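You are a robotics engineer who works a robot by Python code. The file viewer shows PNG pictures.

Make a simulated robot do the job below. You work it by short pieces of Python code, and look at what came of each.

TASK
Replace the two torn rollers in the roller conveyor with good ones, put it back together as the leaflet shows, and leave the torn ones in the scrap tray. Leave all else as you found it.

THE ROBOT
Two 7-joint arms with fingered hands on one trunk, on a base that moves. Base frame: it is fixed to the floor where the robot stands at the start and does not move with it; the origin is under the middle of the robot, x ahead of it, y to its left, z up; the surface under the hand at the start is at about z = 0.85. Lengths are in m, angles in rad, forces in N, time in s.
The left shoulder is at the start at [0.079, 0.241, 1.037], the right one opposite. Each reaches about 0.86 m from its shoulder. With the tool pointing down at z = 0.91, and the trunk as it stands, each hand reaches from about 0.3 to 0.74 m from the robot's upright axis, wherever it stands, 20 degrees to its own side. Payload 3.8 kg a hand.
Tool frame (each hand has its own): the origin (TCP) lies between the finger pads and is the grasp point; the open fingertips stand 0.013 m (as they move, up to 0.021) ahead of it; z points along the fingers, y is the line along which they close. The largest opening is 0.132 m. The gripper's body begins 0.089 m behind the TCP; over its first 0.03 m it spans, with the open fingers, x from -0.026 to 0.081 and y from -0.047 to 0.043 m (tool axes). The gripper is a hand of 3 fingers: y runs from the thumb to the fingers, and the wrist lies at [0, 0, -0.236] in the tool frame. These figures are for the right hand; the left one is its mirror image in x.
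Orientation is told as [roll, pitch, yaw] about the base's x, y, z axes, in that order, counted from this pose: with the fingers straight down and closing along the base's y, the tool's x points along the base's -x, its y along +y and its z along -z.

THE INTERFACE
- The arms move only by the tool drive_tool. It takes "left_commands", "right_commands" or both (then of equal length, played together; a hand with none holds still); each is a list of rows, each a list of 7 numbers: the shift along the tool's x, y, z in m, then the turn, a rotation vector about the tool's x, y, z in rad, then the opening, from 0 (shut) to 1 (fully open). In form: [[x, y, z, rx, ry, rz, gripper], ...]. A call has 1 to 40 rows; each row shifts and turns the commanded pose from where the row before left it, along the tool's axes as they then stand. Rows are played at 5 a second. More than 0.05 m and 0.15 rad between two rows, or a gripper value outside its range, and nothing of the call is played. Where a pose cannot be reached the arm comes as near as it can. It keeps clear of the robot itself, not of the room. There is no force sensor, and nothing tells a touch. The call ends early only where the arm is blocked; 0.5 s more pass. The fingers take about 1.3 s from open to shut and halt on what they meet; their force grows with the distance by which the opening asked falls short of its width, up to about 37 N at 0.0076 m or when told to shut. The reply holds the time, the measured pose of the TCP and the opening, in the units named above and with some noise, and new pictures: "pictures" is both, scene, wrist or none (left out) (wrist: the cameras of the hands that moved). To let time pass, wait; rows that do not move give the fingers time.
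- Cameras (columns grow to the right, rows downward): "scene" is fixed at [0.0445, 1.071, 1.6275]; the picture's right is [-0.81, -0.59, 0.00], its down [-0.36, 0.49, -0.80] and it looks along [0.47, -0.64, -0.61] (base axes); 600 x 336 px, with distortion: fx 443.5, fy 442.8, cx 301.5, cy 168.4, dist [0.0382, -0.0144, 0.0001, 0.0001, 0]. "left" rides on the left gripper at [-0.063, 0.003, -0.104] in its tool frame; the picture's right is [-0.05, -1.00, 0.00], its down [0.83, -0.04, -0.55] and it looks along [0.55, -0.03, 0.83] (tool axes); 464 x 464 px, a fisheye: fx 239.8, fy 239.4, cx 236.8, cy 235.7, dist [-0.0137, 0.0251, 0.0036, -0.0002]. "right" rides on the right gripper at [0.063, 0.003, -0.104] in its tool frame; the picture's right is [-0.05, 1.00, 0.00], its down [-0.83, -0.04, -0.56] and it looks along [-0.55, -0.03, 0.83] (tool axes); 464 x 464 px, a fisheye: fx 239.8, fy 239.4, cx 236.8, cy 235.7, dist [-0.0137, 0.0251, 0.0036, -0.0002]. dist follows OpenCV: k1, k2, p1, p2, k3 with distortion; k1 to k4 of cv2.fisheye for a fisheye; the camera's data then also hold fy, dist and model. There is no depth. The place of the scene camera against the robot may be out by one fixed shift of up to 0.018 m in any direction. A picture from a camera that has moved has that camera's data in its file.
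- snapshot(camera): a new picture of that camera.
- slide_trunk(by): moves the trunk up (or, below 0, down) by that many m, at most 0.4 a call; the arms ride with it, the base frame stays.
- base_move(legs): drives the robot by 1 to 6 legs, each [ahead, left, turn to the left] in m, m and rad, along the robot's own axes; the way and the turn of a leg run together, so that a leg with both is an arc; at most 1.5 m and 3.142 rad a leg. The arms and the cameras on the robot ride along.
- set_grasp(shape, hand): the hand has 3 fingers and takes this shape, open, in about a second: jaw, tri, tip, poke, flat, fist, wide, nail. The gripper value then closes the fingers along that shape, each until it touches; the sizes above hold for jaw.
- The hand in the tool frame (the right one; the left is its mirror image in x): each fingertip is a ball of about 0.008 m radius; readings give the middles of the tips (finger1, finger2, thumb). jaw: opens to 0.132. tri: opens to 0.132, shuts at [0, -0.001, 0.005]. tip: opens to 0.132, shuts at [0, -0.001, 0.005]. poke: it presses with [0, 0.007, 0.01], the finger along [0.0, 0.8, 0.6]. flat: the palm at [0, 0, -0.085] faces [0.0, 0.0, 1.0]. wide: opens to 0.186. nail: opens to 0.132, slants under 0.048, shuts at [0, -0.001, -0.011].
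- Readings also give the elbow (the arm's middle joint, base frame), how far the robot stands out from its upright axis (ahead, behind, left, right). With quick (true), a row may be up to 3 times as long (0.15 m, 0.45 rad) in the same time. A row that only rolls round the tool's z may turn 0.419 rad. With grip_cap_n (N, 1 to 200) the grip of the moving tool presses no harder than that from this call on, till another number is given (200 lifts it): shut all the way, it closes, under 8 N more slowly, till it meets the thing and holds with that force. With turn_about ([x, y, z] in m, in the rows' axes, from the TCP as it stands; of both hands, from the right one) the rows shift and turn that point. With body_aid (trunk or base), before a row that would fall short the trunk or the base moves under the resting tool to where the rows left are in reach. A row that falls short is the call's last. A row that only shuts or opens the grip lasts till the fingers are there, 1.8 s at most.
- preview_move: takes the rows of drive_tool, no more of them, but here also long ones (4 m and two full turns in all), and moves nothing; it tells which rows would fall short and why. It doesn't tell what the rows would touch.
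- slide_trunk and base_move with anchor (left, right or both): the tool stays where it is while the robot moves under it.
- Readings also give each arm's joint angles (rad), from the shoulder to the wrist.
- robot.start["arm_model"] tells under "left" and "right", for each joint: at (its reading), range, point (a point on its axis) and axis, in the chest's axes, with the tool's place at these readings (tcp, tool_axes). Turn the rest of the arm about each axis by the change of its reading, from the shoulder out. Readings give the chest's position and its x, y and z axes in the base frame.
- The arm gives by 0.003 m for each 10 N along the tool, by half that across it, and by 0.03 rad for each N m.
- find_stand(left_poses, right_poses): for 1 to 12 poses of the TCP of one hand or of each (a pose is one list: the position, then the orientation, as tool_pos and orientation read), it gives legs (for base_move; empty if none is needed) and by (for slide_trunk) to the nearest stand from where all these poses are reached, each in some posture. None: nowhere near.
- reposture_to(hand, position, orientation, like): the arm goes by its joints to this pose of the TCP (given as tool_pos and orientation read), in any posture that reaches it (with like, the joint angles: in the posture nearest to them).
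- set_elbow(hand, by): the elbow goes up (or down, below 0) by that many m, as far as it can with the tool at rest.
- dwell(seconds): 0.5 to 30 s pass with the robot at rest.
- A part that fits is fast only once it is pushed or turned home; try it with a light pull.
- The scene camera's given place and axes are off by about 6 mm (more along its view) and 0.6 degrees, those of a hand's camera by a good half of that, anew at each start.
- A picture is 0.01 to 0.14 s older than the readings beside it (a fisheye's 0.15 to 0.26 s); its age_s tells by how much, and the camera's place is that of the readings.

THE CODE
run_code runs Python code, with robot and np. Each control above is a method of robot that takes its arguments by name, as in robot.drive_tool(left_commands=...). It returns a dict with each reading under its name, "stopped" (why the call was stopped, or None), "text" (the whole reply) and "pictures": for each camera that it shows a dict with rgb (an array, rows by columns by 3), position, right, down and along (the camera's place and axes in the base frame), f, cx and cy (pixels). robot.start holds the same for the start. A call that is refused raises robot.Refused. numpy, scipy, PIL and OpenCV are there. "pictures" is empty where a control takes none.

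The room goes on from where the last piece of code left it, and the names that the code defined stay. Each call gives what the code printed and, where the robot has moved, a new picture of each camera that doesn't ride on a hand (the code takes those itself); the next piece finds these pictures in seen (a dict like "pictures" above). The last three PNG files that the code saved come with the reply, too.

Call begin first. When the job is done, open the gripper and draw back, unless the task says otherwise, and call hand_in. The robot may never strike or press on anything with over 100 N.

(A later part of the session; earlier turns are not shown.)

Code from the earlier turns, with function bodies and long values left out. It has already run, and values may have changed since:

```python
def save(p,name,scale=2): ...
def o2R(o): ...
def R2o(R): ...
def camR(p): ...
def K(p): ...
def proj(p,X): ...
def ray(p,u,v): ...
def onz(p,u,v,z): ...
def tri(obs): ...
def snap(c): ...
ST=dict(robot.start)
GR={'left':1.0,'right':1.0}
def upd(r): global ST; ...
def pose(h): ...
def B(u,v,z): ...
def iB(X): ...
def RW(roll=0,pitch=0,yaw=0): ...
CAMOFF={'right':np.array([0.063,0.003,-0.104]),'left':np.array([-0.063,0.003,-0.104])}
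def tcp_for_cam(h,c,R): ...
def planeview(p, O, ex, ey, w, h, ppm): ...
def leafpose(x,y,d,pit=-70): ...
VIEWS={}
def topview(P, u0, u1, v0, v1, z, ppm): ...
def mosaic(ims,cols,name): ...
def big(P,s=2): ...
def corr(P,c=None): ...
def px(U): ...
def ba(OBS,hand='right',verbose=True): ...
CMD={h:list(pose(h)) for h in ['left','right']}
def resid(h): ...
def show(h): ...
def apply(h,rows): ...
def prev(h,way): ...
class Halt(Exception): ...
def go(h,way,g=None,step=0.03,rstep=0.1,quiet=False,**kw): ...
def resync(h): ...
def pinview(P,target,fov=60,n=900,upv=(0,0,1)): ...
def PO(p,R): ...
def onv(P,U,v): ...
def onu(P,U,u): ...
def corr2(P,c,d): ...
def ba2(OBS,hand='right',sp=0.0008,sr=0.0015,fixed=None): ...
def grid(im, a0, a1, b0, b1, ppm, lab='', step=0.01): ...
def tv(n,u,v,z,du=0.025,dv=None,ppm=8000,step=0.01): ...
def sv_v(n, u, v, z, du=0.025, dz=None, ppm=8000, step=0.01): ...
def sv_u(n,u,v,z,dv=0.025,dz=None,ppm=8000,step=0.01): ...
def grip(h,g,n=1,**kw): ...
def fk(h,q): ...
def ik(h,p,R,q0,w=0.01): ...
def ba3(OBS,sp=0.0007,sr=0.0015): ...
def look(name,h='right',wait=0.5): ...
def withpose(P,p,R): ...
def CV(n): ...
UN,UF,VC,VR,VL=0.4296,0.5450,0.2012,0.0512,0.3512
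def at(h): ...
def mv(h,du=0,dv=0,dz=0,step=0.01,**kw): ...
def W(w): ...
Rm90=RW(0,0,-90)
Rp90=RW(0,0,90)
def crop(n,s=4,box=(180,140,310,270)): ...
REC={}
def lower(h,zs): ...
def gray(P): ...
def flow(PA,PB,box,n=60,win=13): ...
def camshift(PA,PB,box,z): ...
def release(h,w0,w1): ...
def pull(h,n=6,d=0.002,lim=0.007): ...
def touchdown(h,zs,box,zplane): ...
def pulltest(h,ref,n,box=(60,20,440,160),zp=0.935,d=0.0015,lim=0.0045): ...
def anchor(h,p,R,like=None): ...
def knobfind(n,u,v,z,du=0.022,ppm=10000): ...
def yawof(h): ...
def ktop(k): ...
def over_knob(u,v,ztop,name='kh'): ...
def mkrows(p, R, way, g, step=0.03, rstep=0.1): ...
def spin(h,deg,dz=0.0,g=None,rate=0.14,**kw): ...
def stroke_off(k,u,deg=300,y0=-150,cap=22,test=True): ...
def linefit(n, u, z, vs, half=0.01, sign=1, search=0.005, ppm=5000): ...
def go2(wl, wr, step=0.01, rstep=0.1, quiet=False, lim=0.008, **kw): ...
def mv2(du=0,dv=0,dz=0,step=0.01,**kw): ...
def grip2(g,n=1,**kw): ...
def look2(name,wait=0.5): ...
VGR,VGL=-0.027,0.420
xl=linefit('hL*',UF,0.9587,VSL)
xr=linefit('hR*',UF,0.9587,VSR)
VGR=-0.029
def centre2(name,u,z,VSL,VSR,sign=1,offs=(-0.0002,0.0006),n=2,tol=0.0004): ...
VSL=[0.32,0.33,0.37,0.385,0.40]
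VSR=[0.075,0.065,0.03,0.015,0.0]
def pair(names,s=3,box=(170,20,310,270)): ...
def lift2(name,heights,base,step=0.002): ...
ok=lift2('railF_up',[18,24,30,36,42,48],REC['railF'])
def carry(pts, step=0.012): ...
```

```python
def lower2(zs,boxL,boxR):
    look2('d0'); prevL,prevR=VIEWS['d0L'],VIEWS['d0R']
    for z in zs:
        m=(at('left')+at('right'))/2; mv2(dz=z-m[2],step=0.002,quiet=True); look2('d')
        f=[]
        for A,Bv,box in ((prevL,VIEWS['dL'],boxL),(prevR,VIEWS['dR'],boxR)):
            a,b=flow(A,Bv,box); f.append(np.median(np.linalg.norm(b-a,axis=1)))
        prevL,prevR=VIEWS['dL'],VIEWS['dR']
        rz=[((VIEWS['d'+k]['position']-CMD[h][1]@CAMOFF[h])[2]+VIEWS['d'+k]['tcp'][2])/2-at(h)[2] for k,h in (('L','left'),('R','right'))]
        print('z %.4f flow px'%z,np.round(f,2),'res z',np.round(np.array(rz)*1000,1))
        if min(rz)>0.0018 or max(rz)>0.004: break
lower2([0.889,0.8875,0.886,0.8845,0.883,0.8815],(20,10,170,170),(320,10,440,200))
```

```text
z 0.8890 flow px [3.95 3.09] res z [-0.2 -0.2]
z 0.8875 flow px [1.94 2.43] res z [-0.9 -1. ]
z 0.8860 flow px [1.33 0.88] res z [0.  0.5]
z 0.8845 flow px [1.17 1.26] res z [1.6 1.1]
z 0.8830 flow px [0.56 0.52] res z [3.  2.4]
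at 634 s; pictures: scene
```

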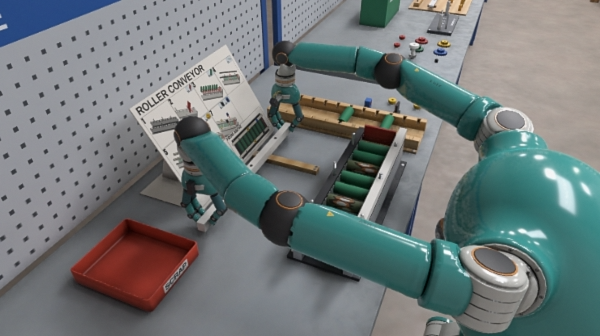

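```python
def release2(w0,w1):
    rows=[[0,0,0,0,0,0,W(w)] for w in np.linspace(w0,w1,6)]
    upd(robot.drive_tool(left_commands=rows,right_commands=rows,pictures='none')); GR['left']=GR['right']=W(w1)
carry([(0.785,0.8855)],step=0.002); look2('railF_down')
release2(0.015,0.032); look2('railF_rel')
REC['railF']['parkL']=at('left').copy(); REC['railF']['parkR']=at('right').copy()
mv2(dz=0.035,step=0.008,quiet=True); look2('railF_left')
mosaic(pair(['railF_down','railF_rel','railF_left'],2),6,'m1.png')
carry([(0.72,0.97),(0.62,1.02)],step=0.03)
go2([(B(0.52,VGL,1.025),Rm90),(B(UN,VGL,1.02),Rm90)],[(B(0.52,0.05,1.025),RW(0,0,0)),(B(UN,0.116,1.02),Rp90)],step=0.03,rstep=0.13)
go2([(B(UN,VGL,0.988),Rm90)],[(B(UN,0.116,0.988),Rp90)]); look2('h',1.0)
mosaic([big(VIEWS['hL']),big(VIEWS['hR'])],2,'m2.png')
xl=linefit('hL*',UN,0.9587,VSL); VSRp=[0.02,0.035,0.07,0.085,0.10]; xr=linefit('hR*',UN,0.9587,VSRp)
```

```text
left uvz [0.7832 0.4205 0.8864] res mm [-0.9  0.5  0.9] mrad [ 2. -3. -2.] w 0.0151 q [ 2.14  0.61 -1.35  0.68 -1.48  1.66 -2.61] t 635.1
right uvz [ 0.7874 -0.0291  0.886 ] res mm [ 1.6 -0.1  0.5] mrad [-1.  1. -1.] w 0.0143 q [ 2.14  0.94 -1.61  0.67  1.87 -1.58  0.18] t 635.1
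left uvz [0.6194 0.4214 1.0178] res mm [ 0.3  1.4 -2.2] mrad [-0. -1. -1.] w 0.0292 q [ 2.33  1.05 -1.29  1.57 -1.22  1.8  -2.05] t 643.4
right uvz [ 0.6198 -0.0286  1.0203] res mm [-1.   0.4  0.3] mrad [-1.  1. -1.] w 0.031 q [ 2.43  1.48 -1.56  1.58  1.95 -1.78  0.63] t 643.4
left uvz [0.4285 0.42   1.0199] res mm [-1.1  0.  -0.1] mrad [-0. -1. -0.] w 0.0292 q [ 2.44  1.25 -1.17  2.24 -0.93  1.69 -1.54] t 649.0
right uvz [0.4289 0.1156 1.0203] res mm [-0.7 -0.4  0.3] mrad [-6. -3.  3.] w 0.031 q [ 2.39  1.45 -1.15  2.29  2.23 -1.74 -1.68] t 649.0
left uvz [0.4294 0.4211 0.9882] res mm [-0.2  1.1  0.2] mrad [ 2. -1. -1.] w 0.0292 q [ 2.39  1.26 -1.21  2.3  -1.    1.62 -1.52] t 650.3
right uvz [0.4303 0.1148 0.9893] res mm [ 0.7 -1.2  1.3] mrad [-4.  0. -1.] w 0.031 q [ 2.33  1.45 -1.16  2.35  2.16 -1.67 -1.66] t 650.3
hL* u 0.4298 slope 1.4 mrad width [20.4 20.3 20.4 20.4 20.2] res [-0.  0. -0. -0.  0.]
hR* u 0.4308 slope 0.4 mrad width [19.8 20.  20.1 20.3 20.2] res [-0.  0. -0.  0. -0.]
at 651 s; pictures: scene, m1.png, m2.png
```

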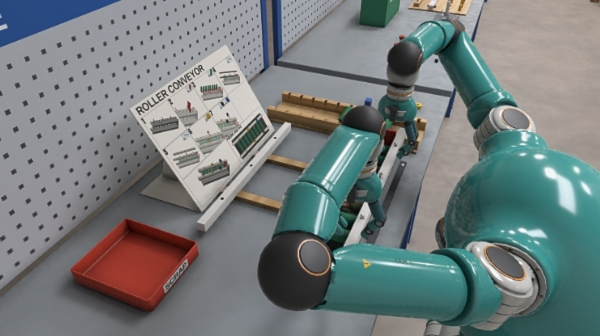

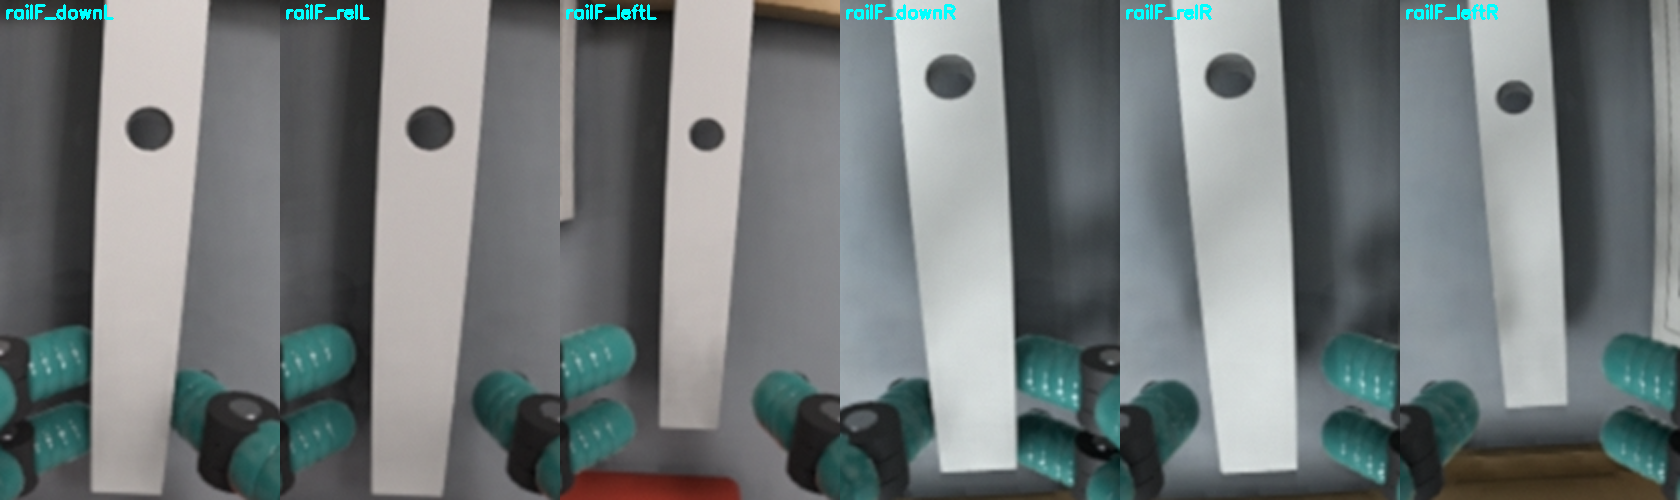

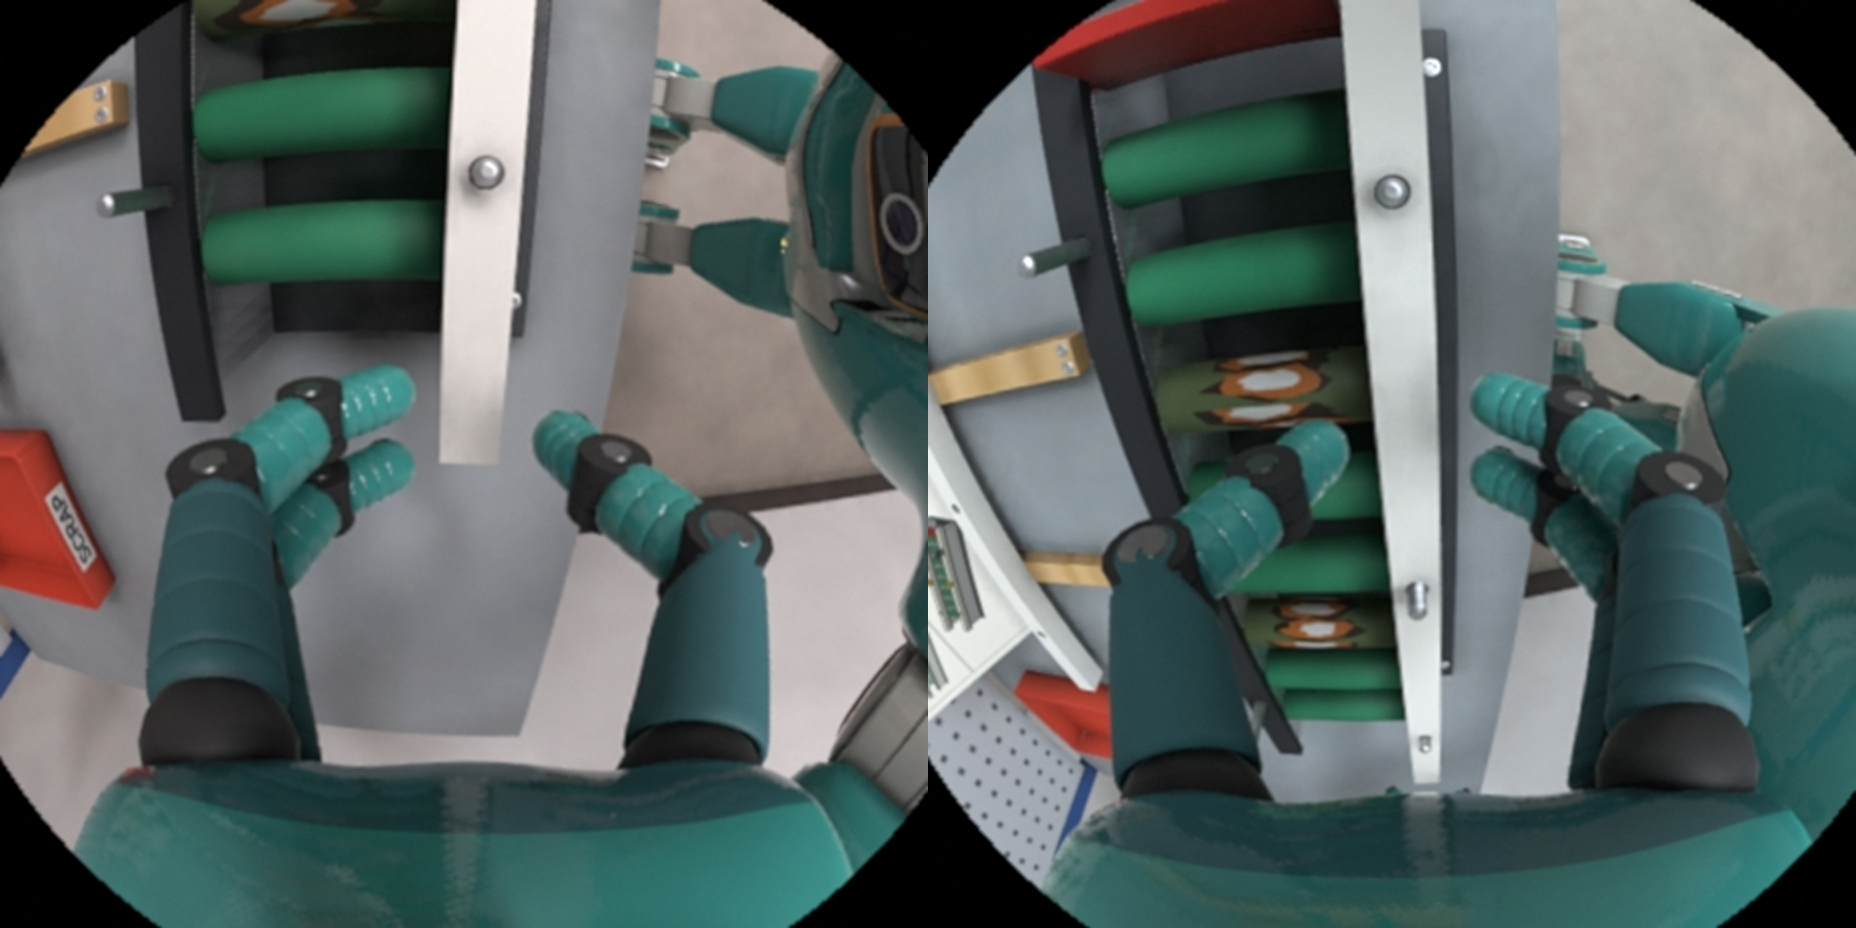

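```python
go2([(B(xl[0]-0.0002,VGL,0.9535),Rm90)],[(B(xr[0]-0.0006,0.116,0.9535),Rp90)],step=0.007)
VSRp=[0.022,0.035,0.068,0.08,0.09]
centre2('railN_open',UN,0.9587,VSL,VSRp,offs=(-0.0002,-0.0006),n=2)
grip2(0,grip_cap_n=12); look2('railN_closed')
REC['railN']=dict(L=at('left').copy(),R=at('right').copy())
ok=lift2('railN_up',[6,12,18,24,30,36,42,48],REC['railN'])
if ok: mosaic([crop('railN_up%d%s'%(d,h),5,(200,45,280,125)) for h in 'LR' for d in [12,30,42,48]],4,'m1.png')
```

```text
left uvz [0.4286 0.4203 0.9537] res mm [-1.   0.3  0.2] mrad [ 0.  1. -0.] w 0.0292 q [ 2.32  1.25 -1.24  2.36 -1.09  1.57 -1.49] t 652.6
right uvz [0.43   0.1156 0.954 ] res mm [-0.2 -0.4  0.5] mrad [-4. -2.  2.] w 0.031 q [ 2.24  1.46 -1.19  2.42  2.07 -1.61 -1.65] t 652.6
railN_openL* u 0.4300 slope 1.8 mrad width [20.2 20.2 20.2 20.4 20.2] res [-0. -0.  0.  0. -0.]
railN_openR* u 0.4311 slope 13.9 mrad width [22.3 20.1 20.1 20.2 20.2] res [ 0.5 -0.6 -0.1  0.   0.1]
shift mm 0.2 0.3
left w 0.0151 tips [[-11.8, 15.3, 5.5], [11.7, 16.3, 4.6], [0.4, -16.0, 4.3]]
right w 0.0148 tips [[11.7, 14.7, 4.8], [-11.5, 14.6, 5.7], [-0.1, -17.6, 3.5]]
6 [array([-1.2, -0.1,  0. ]), array([ 0.8, -0.6, -0.4])] [0.0151, 0.0149]
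12 [array([0.4, 0.4, 0. ]), array([ 1.1, -0.5,  1.5])] [0.0151, 0.0149]
18 [array([ 0.1, -0.3,  0.9]), array([-0.7,  0.1,  0.8])] [0.0151, 0.0149]
24 [array([-0.4, -0.7,  0.7]), array([-1. , -0.2,  0.8])] [0.0151, 0.0149]
30 [array([0.2, 0.8, 0.4]), array([-1.6,  0.6,  1. ])] [0.0151, 0.0149]
36 [array([-0.4,  0.5, -0.4]), array([ 0.7, -0.6, -0.1])] [0.0151, 0.0149]
42 [array([ 0.6, -0.1,  1. ]), array([ 0.8, -0.2, -0.7])] [0.0151, 0.0149]
48 [array([-0.4,  1. , -0.7]), array([-0.6,  0.9,  0.5])] [0.0151, 0.0149]
at 667 s; pictures: scene, m1.png
```

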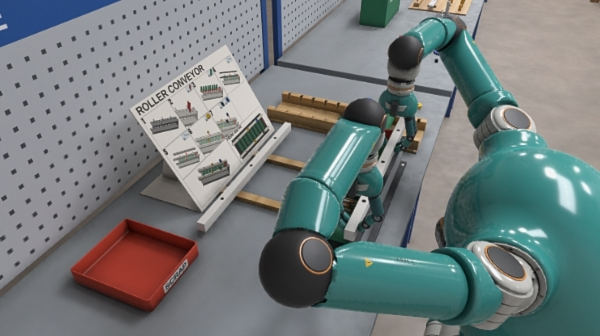

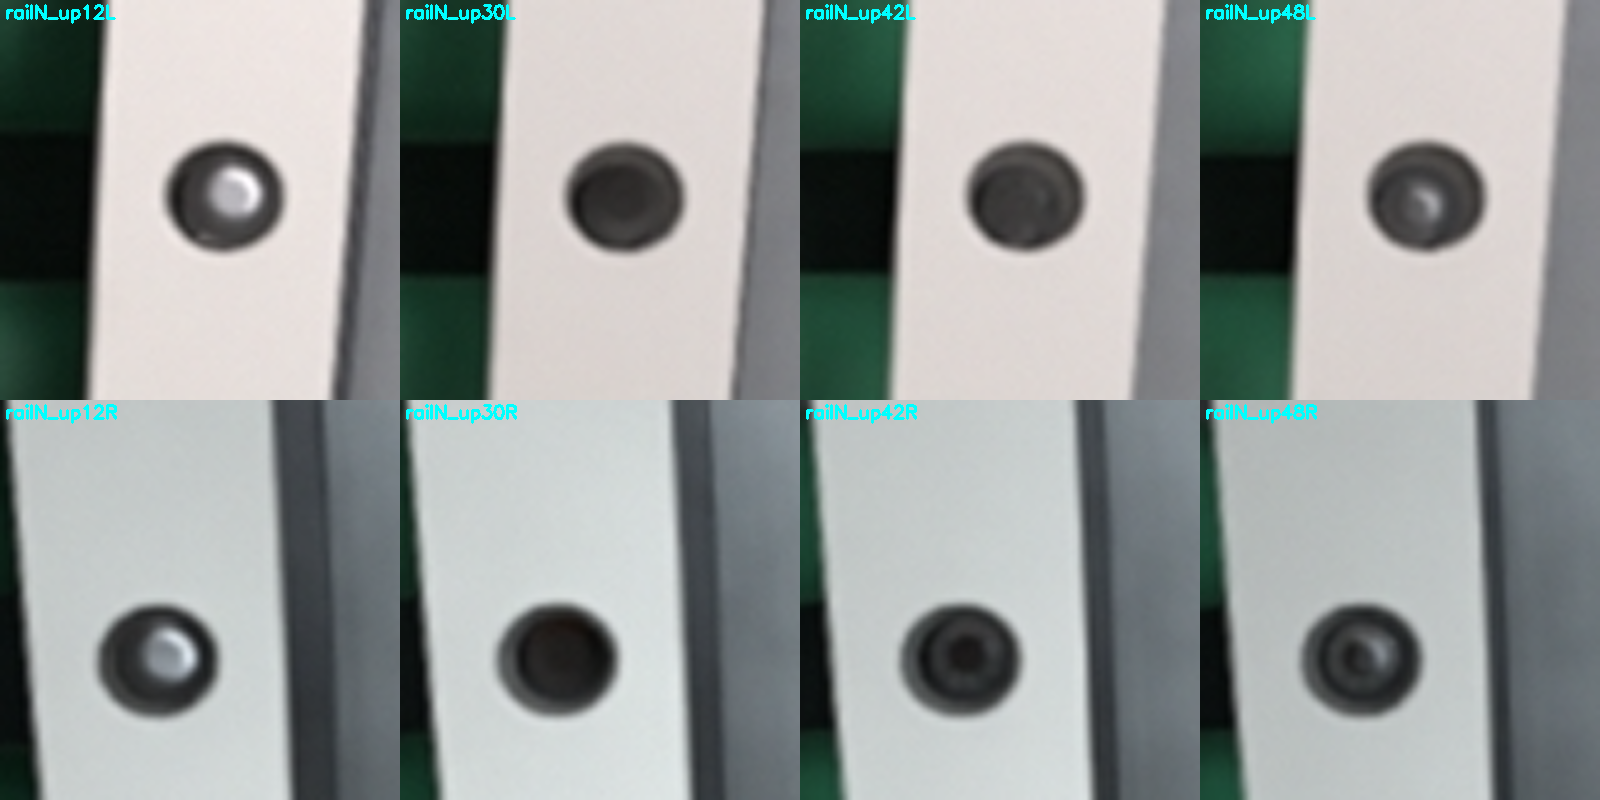

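```python
mv2(dz=0.012,step=0.005,quiet=True)
r1=prev('right',[(B(0.63,0.116,1.013),Rp90),(B(0.737,0.116,0.93),Rp90),(B(0.737,0.116,0.885),Rp90)])
r2=prev('left',[(B(0.63,VGL,1.013),Rm90),(B(0.737,VGL,0.93),Rm90),(B(0.737,VGL,0.885),Rm90)])
assert 'every row' in r1['text'] and 'every row' in r2['text']
carry([(0.63,1.013),(0.737,0.935)])
carry([(0.737,0.891)],step=0.006); look2('t',1.0)
mosaic([big(VIEWS['tL']),big(VIEWS['tR'])],2,'m1.png')
```

```text
every row is in reach
every row is in reach
left uvz [0.7371 0.42   0.9345] res mm [ 0.4 -0.  -0.5] mrad [ 0.  1. -0.] w 0.0147 q [ 2.2   0.8  -1.36  1.05 -1.4   1.7  -2.4 ] t 674.8
right uvz [0.7383 0.1165 0.9357] res mm [1.  0.5 0.7] mrad [-3. -0.  1.] w 0.0152 q [ 2.16  0.91 -1.33  1.1   1.72 -1.72 -2.46] t 674.8
left uvz [0.7368 0.4204 0.8902] res mm [ 0.1  0.4 -0.8] mrad [ 2. -1. -1.] w 0.0147 q [ 2.12  0.8  -1.37  1.1  -1.43  1.62 -2.38] t 677.0
right uvz [0.7377 0.1155 0.8901] res mm [ 0.4 -0.5 -0.9] mrad [-3. -0.  1.] w 0.0152 q [ 2.07  0.92 -1.34  1.15  1.69 -1.63 -2.44] t 677.0
at 678 s; pictures: scene, m1.png
```

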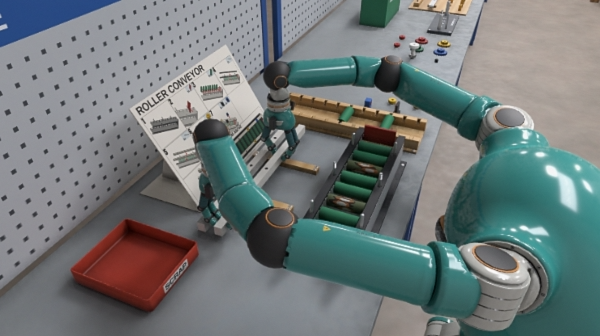

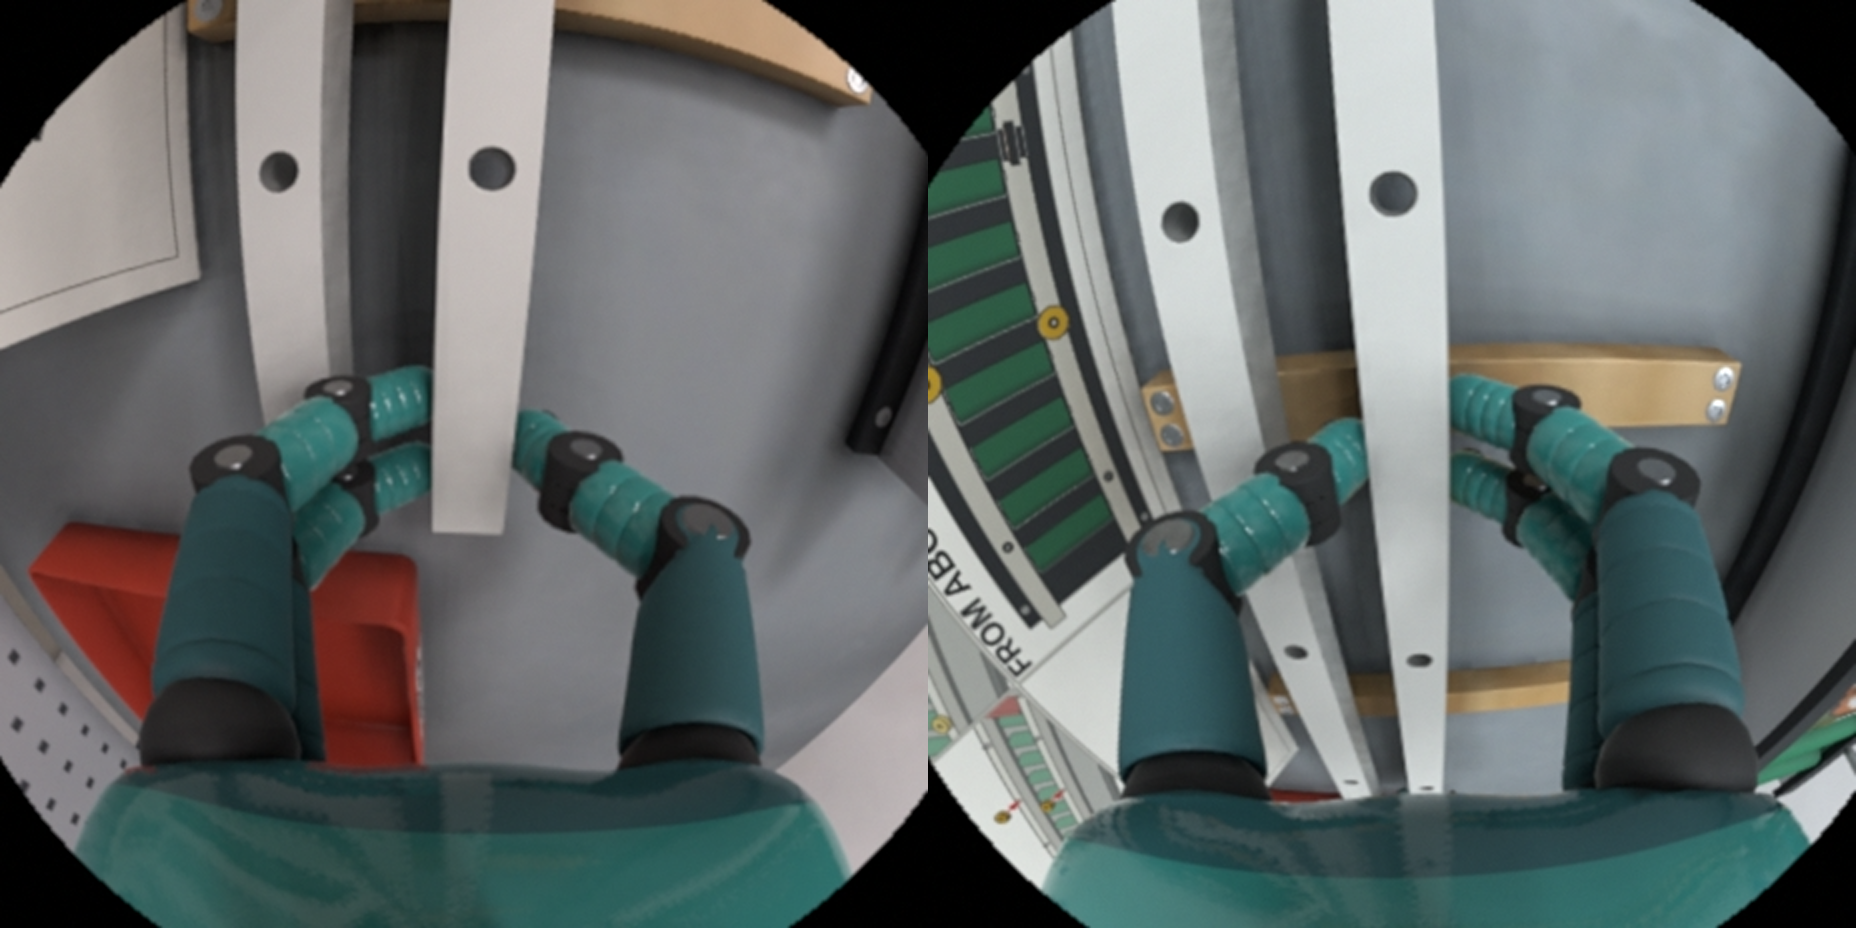

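```python
carry([(0.737,0.8855)],step=0.002); look2('railN_down')
release2(0.015,0.030); look2('railN_rel')
REC['railN']['parkL']=at('left').copy(); REC['railN']['parkR']=at('right').copy()
mv2(dz=0.04,step=0.008,quiet=True); look2('railN_left')
mosaic(pair(['railN_down','railN_rel','railN_left'],2),6,'m1.png')
carry([(0.70,0.97),(0.62,1.02)],step=0.03)
VSTL=0.430
GR['left']=GR['right']=W(0.034)
go2([(B(0.58,VGL,1.025),Rm90),(B(UF,VSTL,1.02),Rm90)],[(B(0.58,0.04,1.025),RW(0,0,0)),(B(UF,VGR,1.02),Rm90)],step=0.03,rstep=0.13)
go2([(B(UF,VSTL,0.965),Rm90)],[(B(UF,VGR,0.965),Rm90)]); look2('h',1.0)
mosaic([big(VIEWS['hL']),big(VIEWS['hR'])],2,'m2.png')
def bright(im,g=0.55): return (255*(im/255.)**g).astype(np.uint8)
mosaic([bright(tv('hL*',UF,0.39,0.934,0.03,0.08,ppm=8000)),bright(tv('hR*',UF,0.01,0.934,0.03,0.08,ppm=8000))],1,'m3.png')
VSLs=[0.41,0.42,0.43,0.438]; VSRs=[-0.01,-0.02,-0.03,-0.036]
xl=linefit('hL*',UF,0.934,VSLs,sign=-1); xr=linefit('hR*',UF,0.934,VSRs,sign=-1)
```

```text
left uvz [0.737  0.4195 0.8872] res mm [ 0.3 -0.5  1.7] mrad [-0. -1. -0.] w 0.0147 q [ 2.11  0.8  -1.37  1.1  -1.44  1.61 -2.37] t 678.9
right uvz [0.7361 0.1152 0.8862] res mm [-1.2 -0.9  0.7] mrad [-2. -3.  2.] w 0.0152 q [ 2.06  0.92 -1.34  1.16  1.68 -1.62 -2.44] t 678.9
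left uvz [0.6206 0.4199 1.0213] res mm [ 0.9 -0.1  1.3] mrad [-0. -1. -1.] w 0.0295 q [ 2.3   1.04 -1.27  1.57 -1.23  1.8  -2.05] t 686.5
right uvz [0.6211 0.1163 1.0205] res mm [0.8 0.3 0.5] mrad [-4. -2. -1.] w 0.0301 q [ 2.23  1.16 -1.2   1.61  1.88 -1.85 -2.13] t 686.5
left uvz [0.5447 0.4297 1.0208] res mm [-0.3 -0.3  0.8] mrad [-0. -1. -0.] w 0.0328 q [ 2.3   1.17 -1.2   1.88 -1.14  1.79 -1.84] t 692.1
right uvz [ 0.5453 -0.0294  1.0204] res mm [ 0.3 -0.4  0.4] mrad [ 4. -1. -0.] w 0.0342 q [ 2.37  1.67 -1.41  1.89  2.   -1.8   0.78] t 692.1
left uvz [0.5436 0.4316 0.9658] res mm [-1.4  1.6  0.8] mrad [ 0.  1. -1.] w 0.0328 q [ 2.18  1.18 -1.23  1.97 -1.23  1.69 -1.82] t 693.6
right uvz [ 0.5433 -0.0299  0.9655] res mm [-1.6 -0.9  0.5] mrad [ 3. -3.  3.] w 0.0342 q [ 2.26  1.7  -1.47  1.98  1.93 -1.65  0.78] t 693.6
hL* u 0.5455 slope -2.4 mrad width [19.9 19.7 19.6 19.5] res [-0.  0. -0. -0.]
hR* u 0.5460 slope -88.6 mrad width [24.2 19.6 19.6 19.5] res [ 0.2 -1.1 -0.2  0.4]
at 695 s; pictures: scene, m1.png, m2.png, m3.png
```

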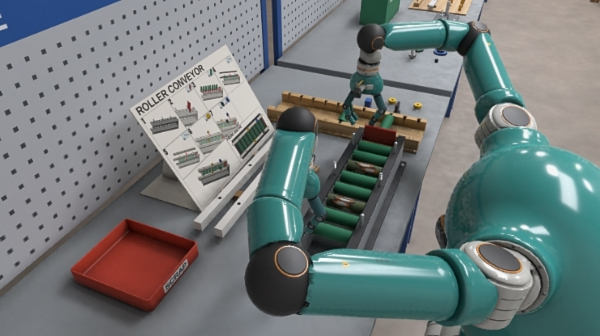

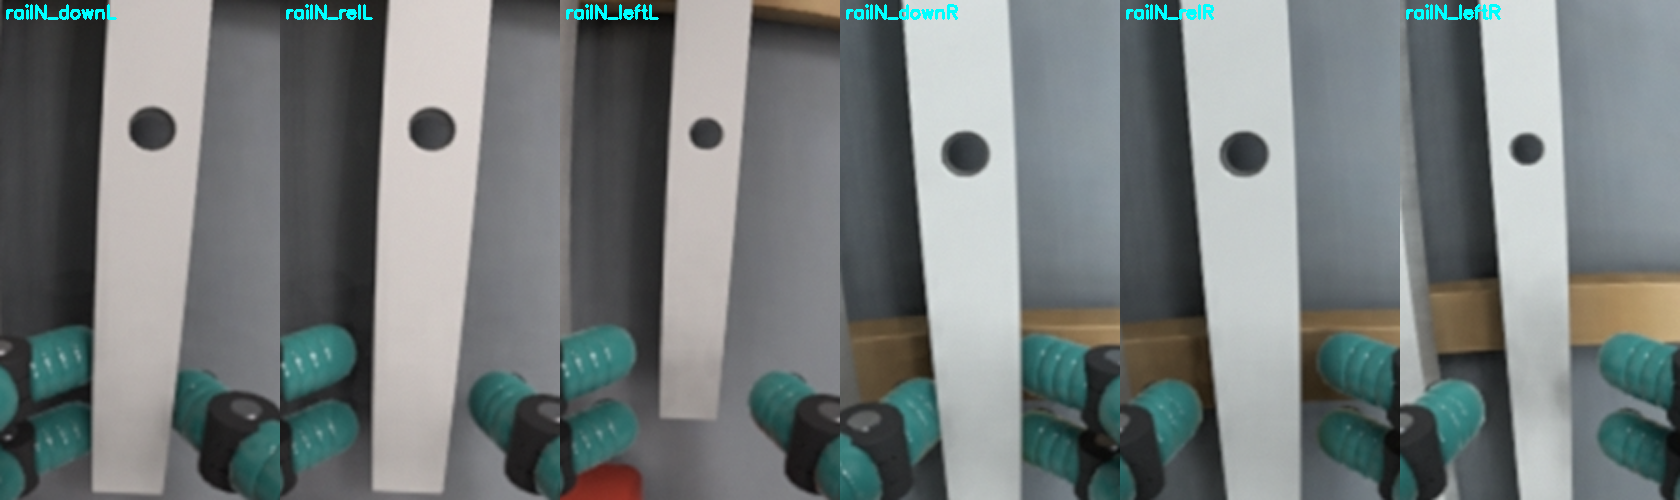

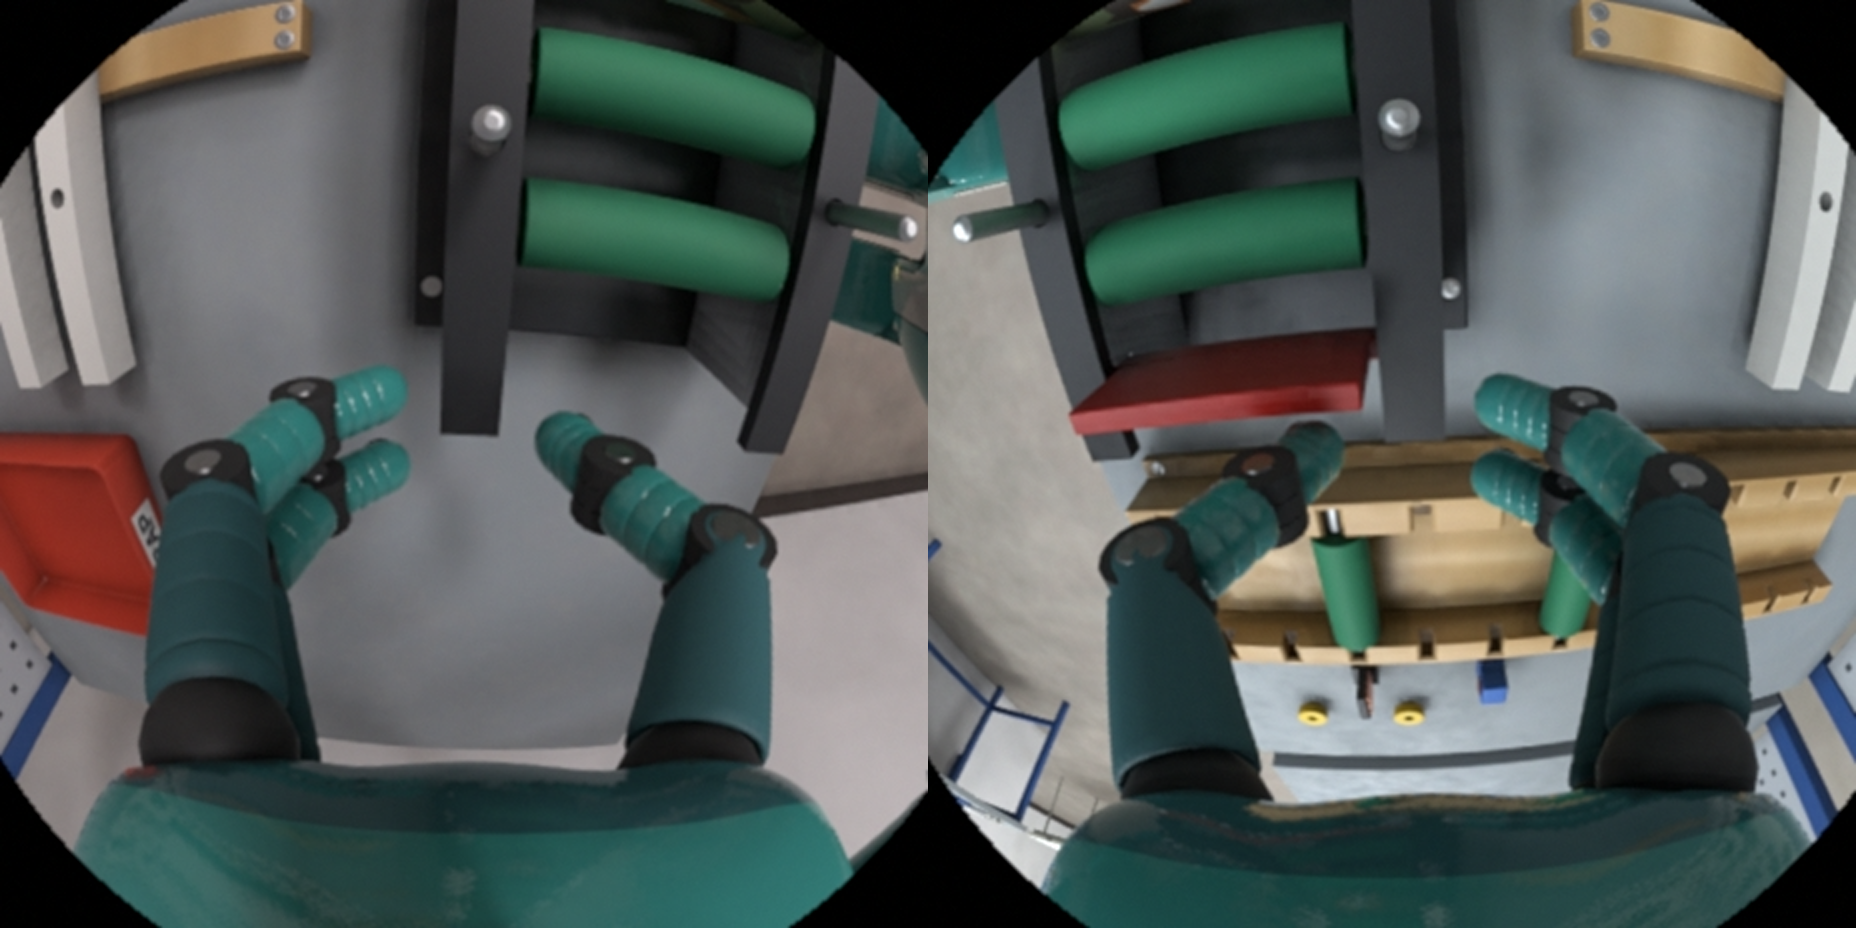

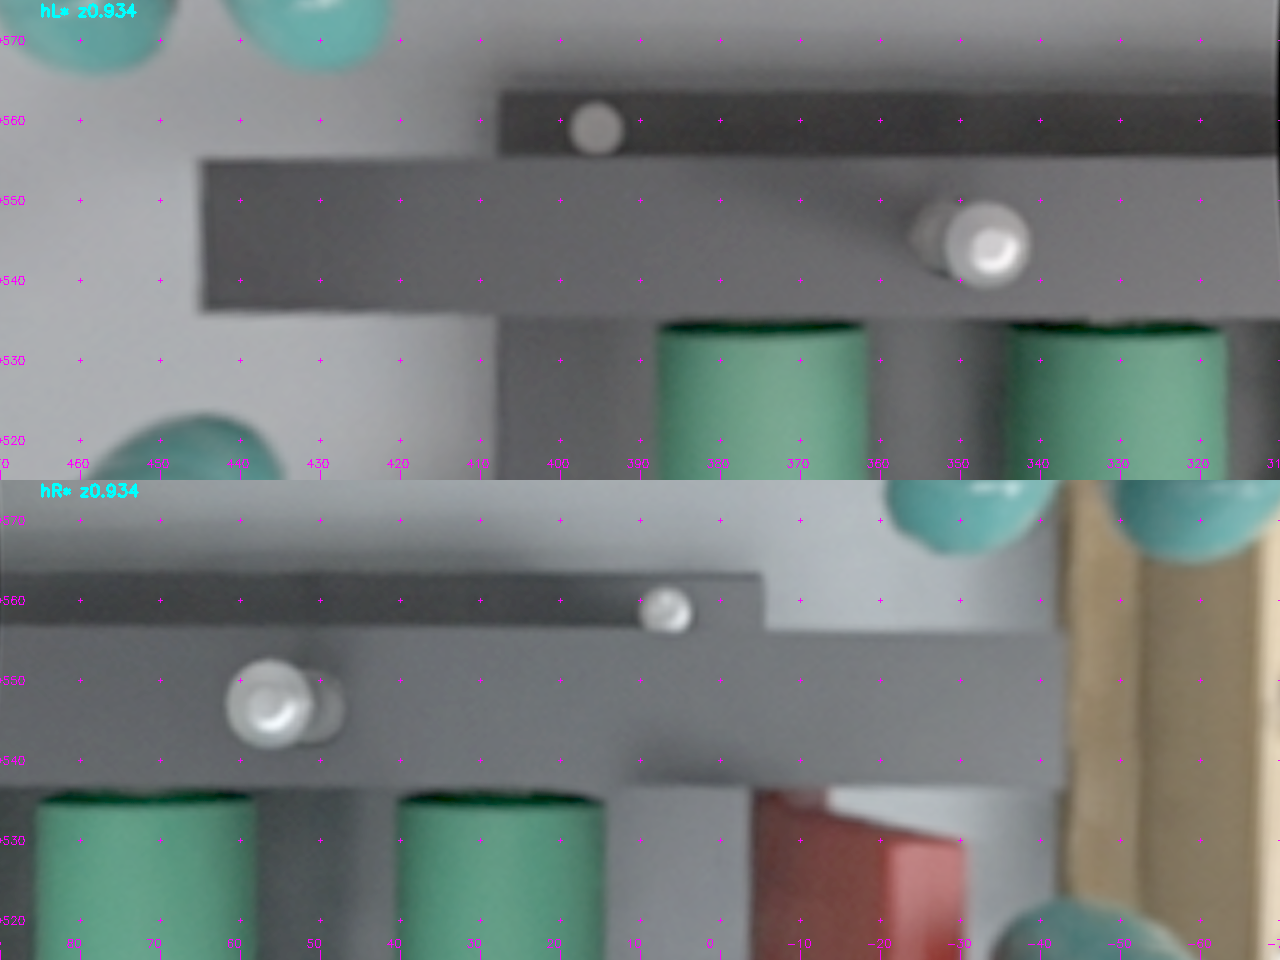

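```python
go2([(B(0.5453,VSTL,0.935),Rm90)],[(B(0.5468,VGR,0.935),Rm90)],step=0.006); look2('stripF_open',0.8)
mosaic([bright(tv('stripF_openL*',UF,0.39,0.934,0.03,0.08,ppm=8000)),bright(tv('stripF_openR*',UF,0.01,0.934,0.03,0.08,ppm=8000))],1,'m3.png')
xl=linefit('stripF_openL*',UF,0.934,[0.425,0.432,0.438],sign=-1); xr=linefit('stripF_openR*',UF,0.934,[-0.025,-0.03,-0.036],sign=-1)
mosaic([big(VIEWS['stripF_openL']),big(VIEWS['stripF_openR'])],2,'m2.png')
```

```text
left uvz [0.5453 0.4295 0.9344] res mm [-0.  -0.5 -0.6] mrad [ 2.  1. -1.] w 0.0331 q [ 2.15  1.18 -1.23  2.   -1.27  1.66 -1.81] t 696.1
right uvz [ 0.546  -0.028   0.9363] res mm [-0.8  0.9  1.3] mrad [ 3. -3.  5.] w 0.0342 q [ 2.24  1.7  -1.5   2.01  1.9  -1.6   0.79] t 696.1
stripF_openL* u 0.5451 slope 5.3 mrad width [19.5 19.6 19.6] res [-0.  0. -0.]
stripF_openR* u 0.5459 slope 139.3 mrad width [19.5 19.4 27.1] res [ 0.1 -0.6  0.1]
at 697 s; pictures: scene, m3.png, m2.png
```

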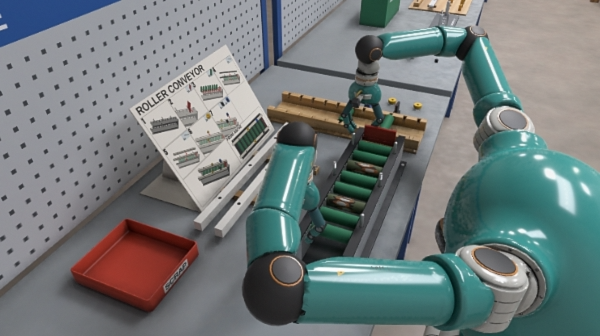

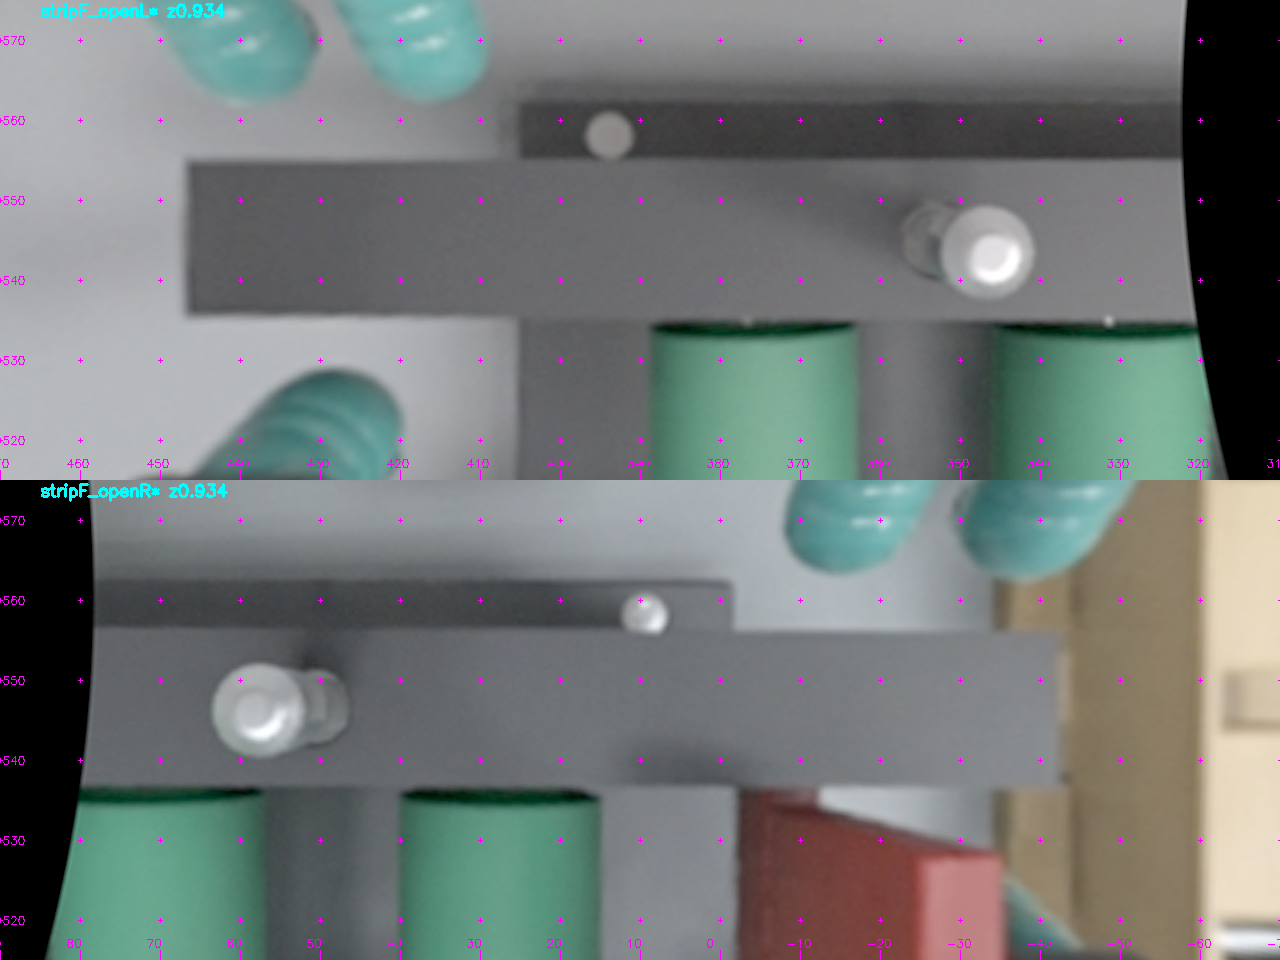

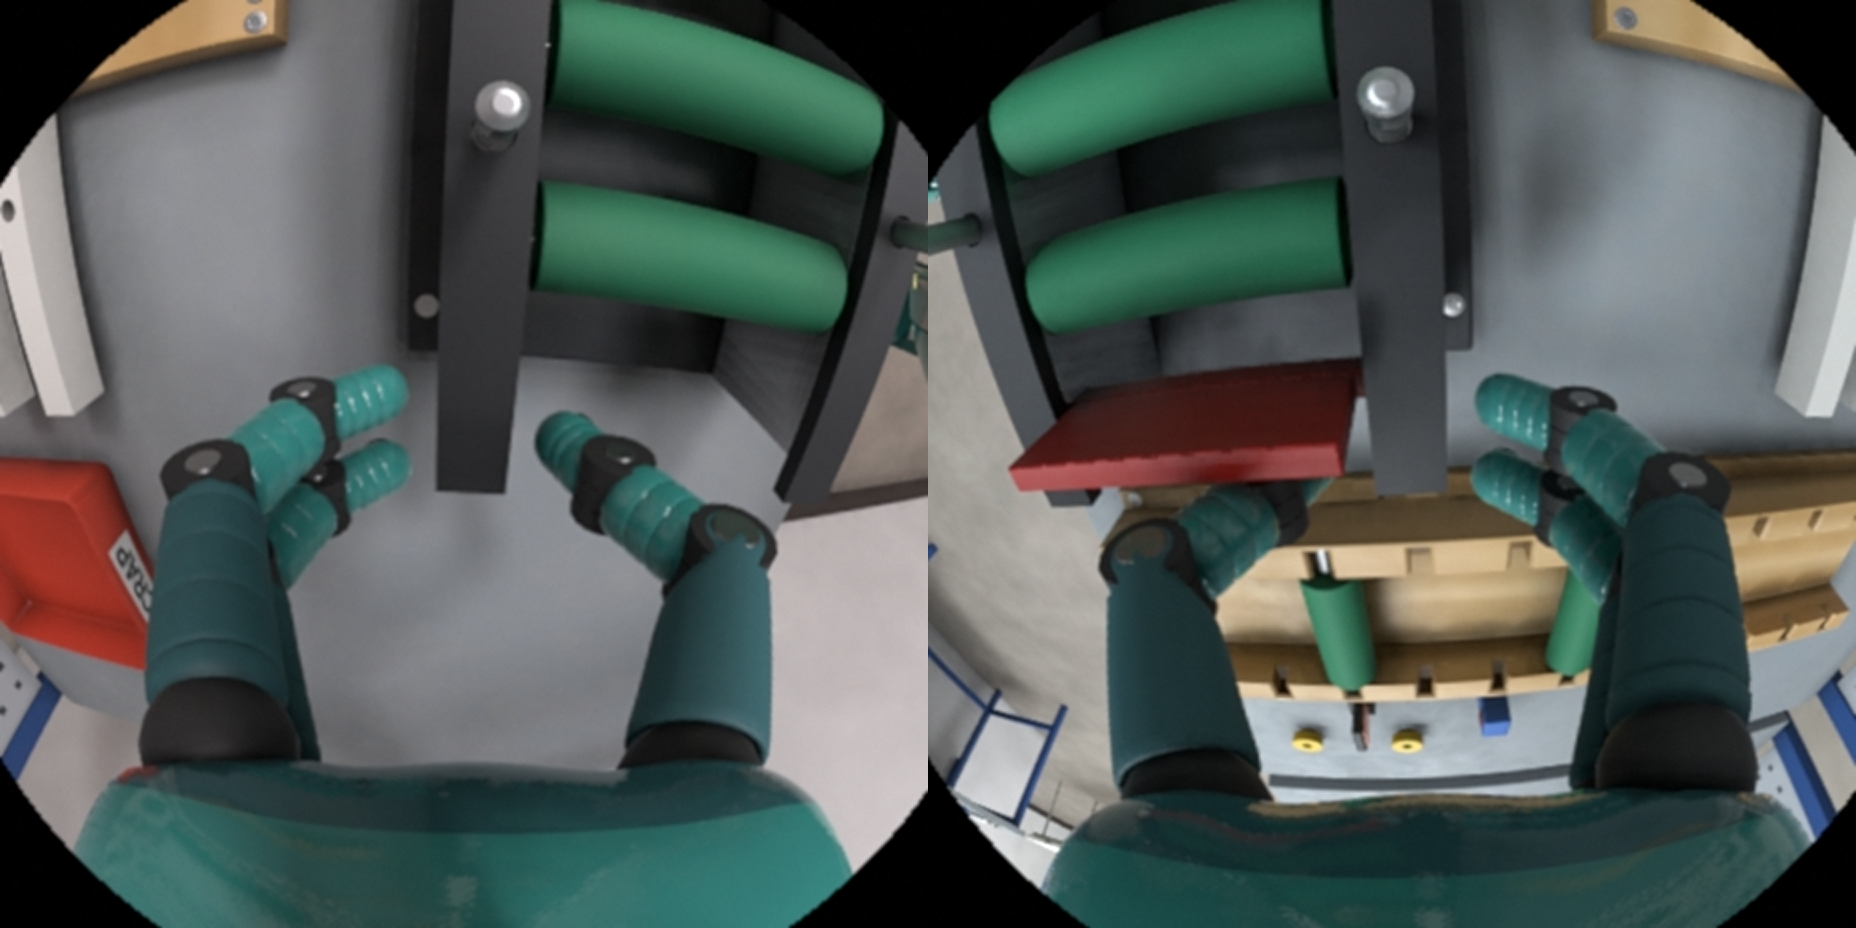

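```python
go2([(B(0.5451,VSTL,0.935),Rm90)],[(B(0.5468,VGR,0.9345),Rm90)],step=0.006,quiet=True)
grip2(0,grip_cap_n=10); look2('stripF_closed')
REC['stripF']=dict(L=at('left').copy(),R=at('right').copy())
ok=lift2('stripF_up',[5,12],REC['stripF'])
mosaic([bright(i) for i in pair(['stripF_closed','stripF_up12'])],4,'m1.png')
```

```text
left w 0.0167 tips [[-11.6, 15.2, 5.0], [12.6, 15.1, 4.9], [0.1, -17.1, 4.2]]
right w 0.0158 tips [[12.9, 16.2, 5.3], [-11.9, 15.1, 4.6], [-0.5, -15.9, 4.0]]
5 [array([ 0.4, -0.1, -0.7]), array([0.2, 0.7, 0.4])] [0.0166, 0.0158]
12 [array([-0.2, -0.5,  0.3]), array([ 0.8, -1.3, -0.7])] [0.0172, 0.0158]
at 703 s; pictures: scene, m1.png
```

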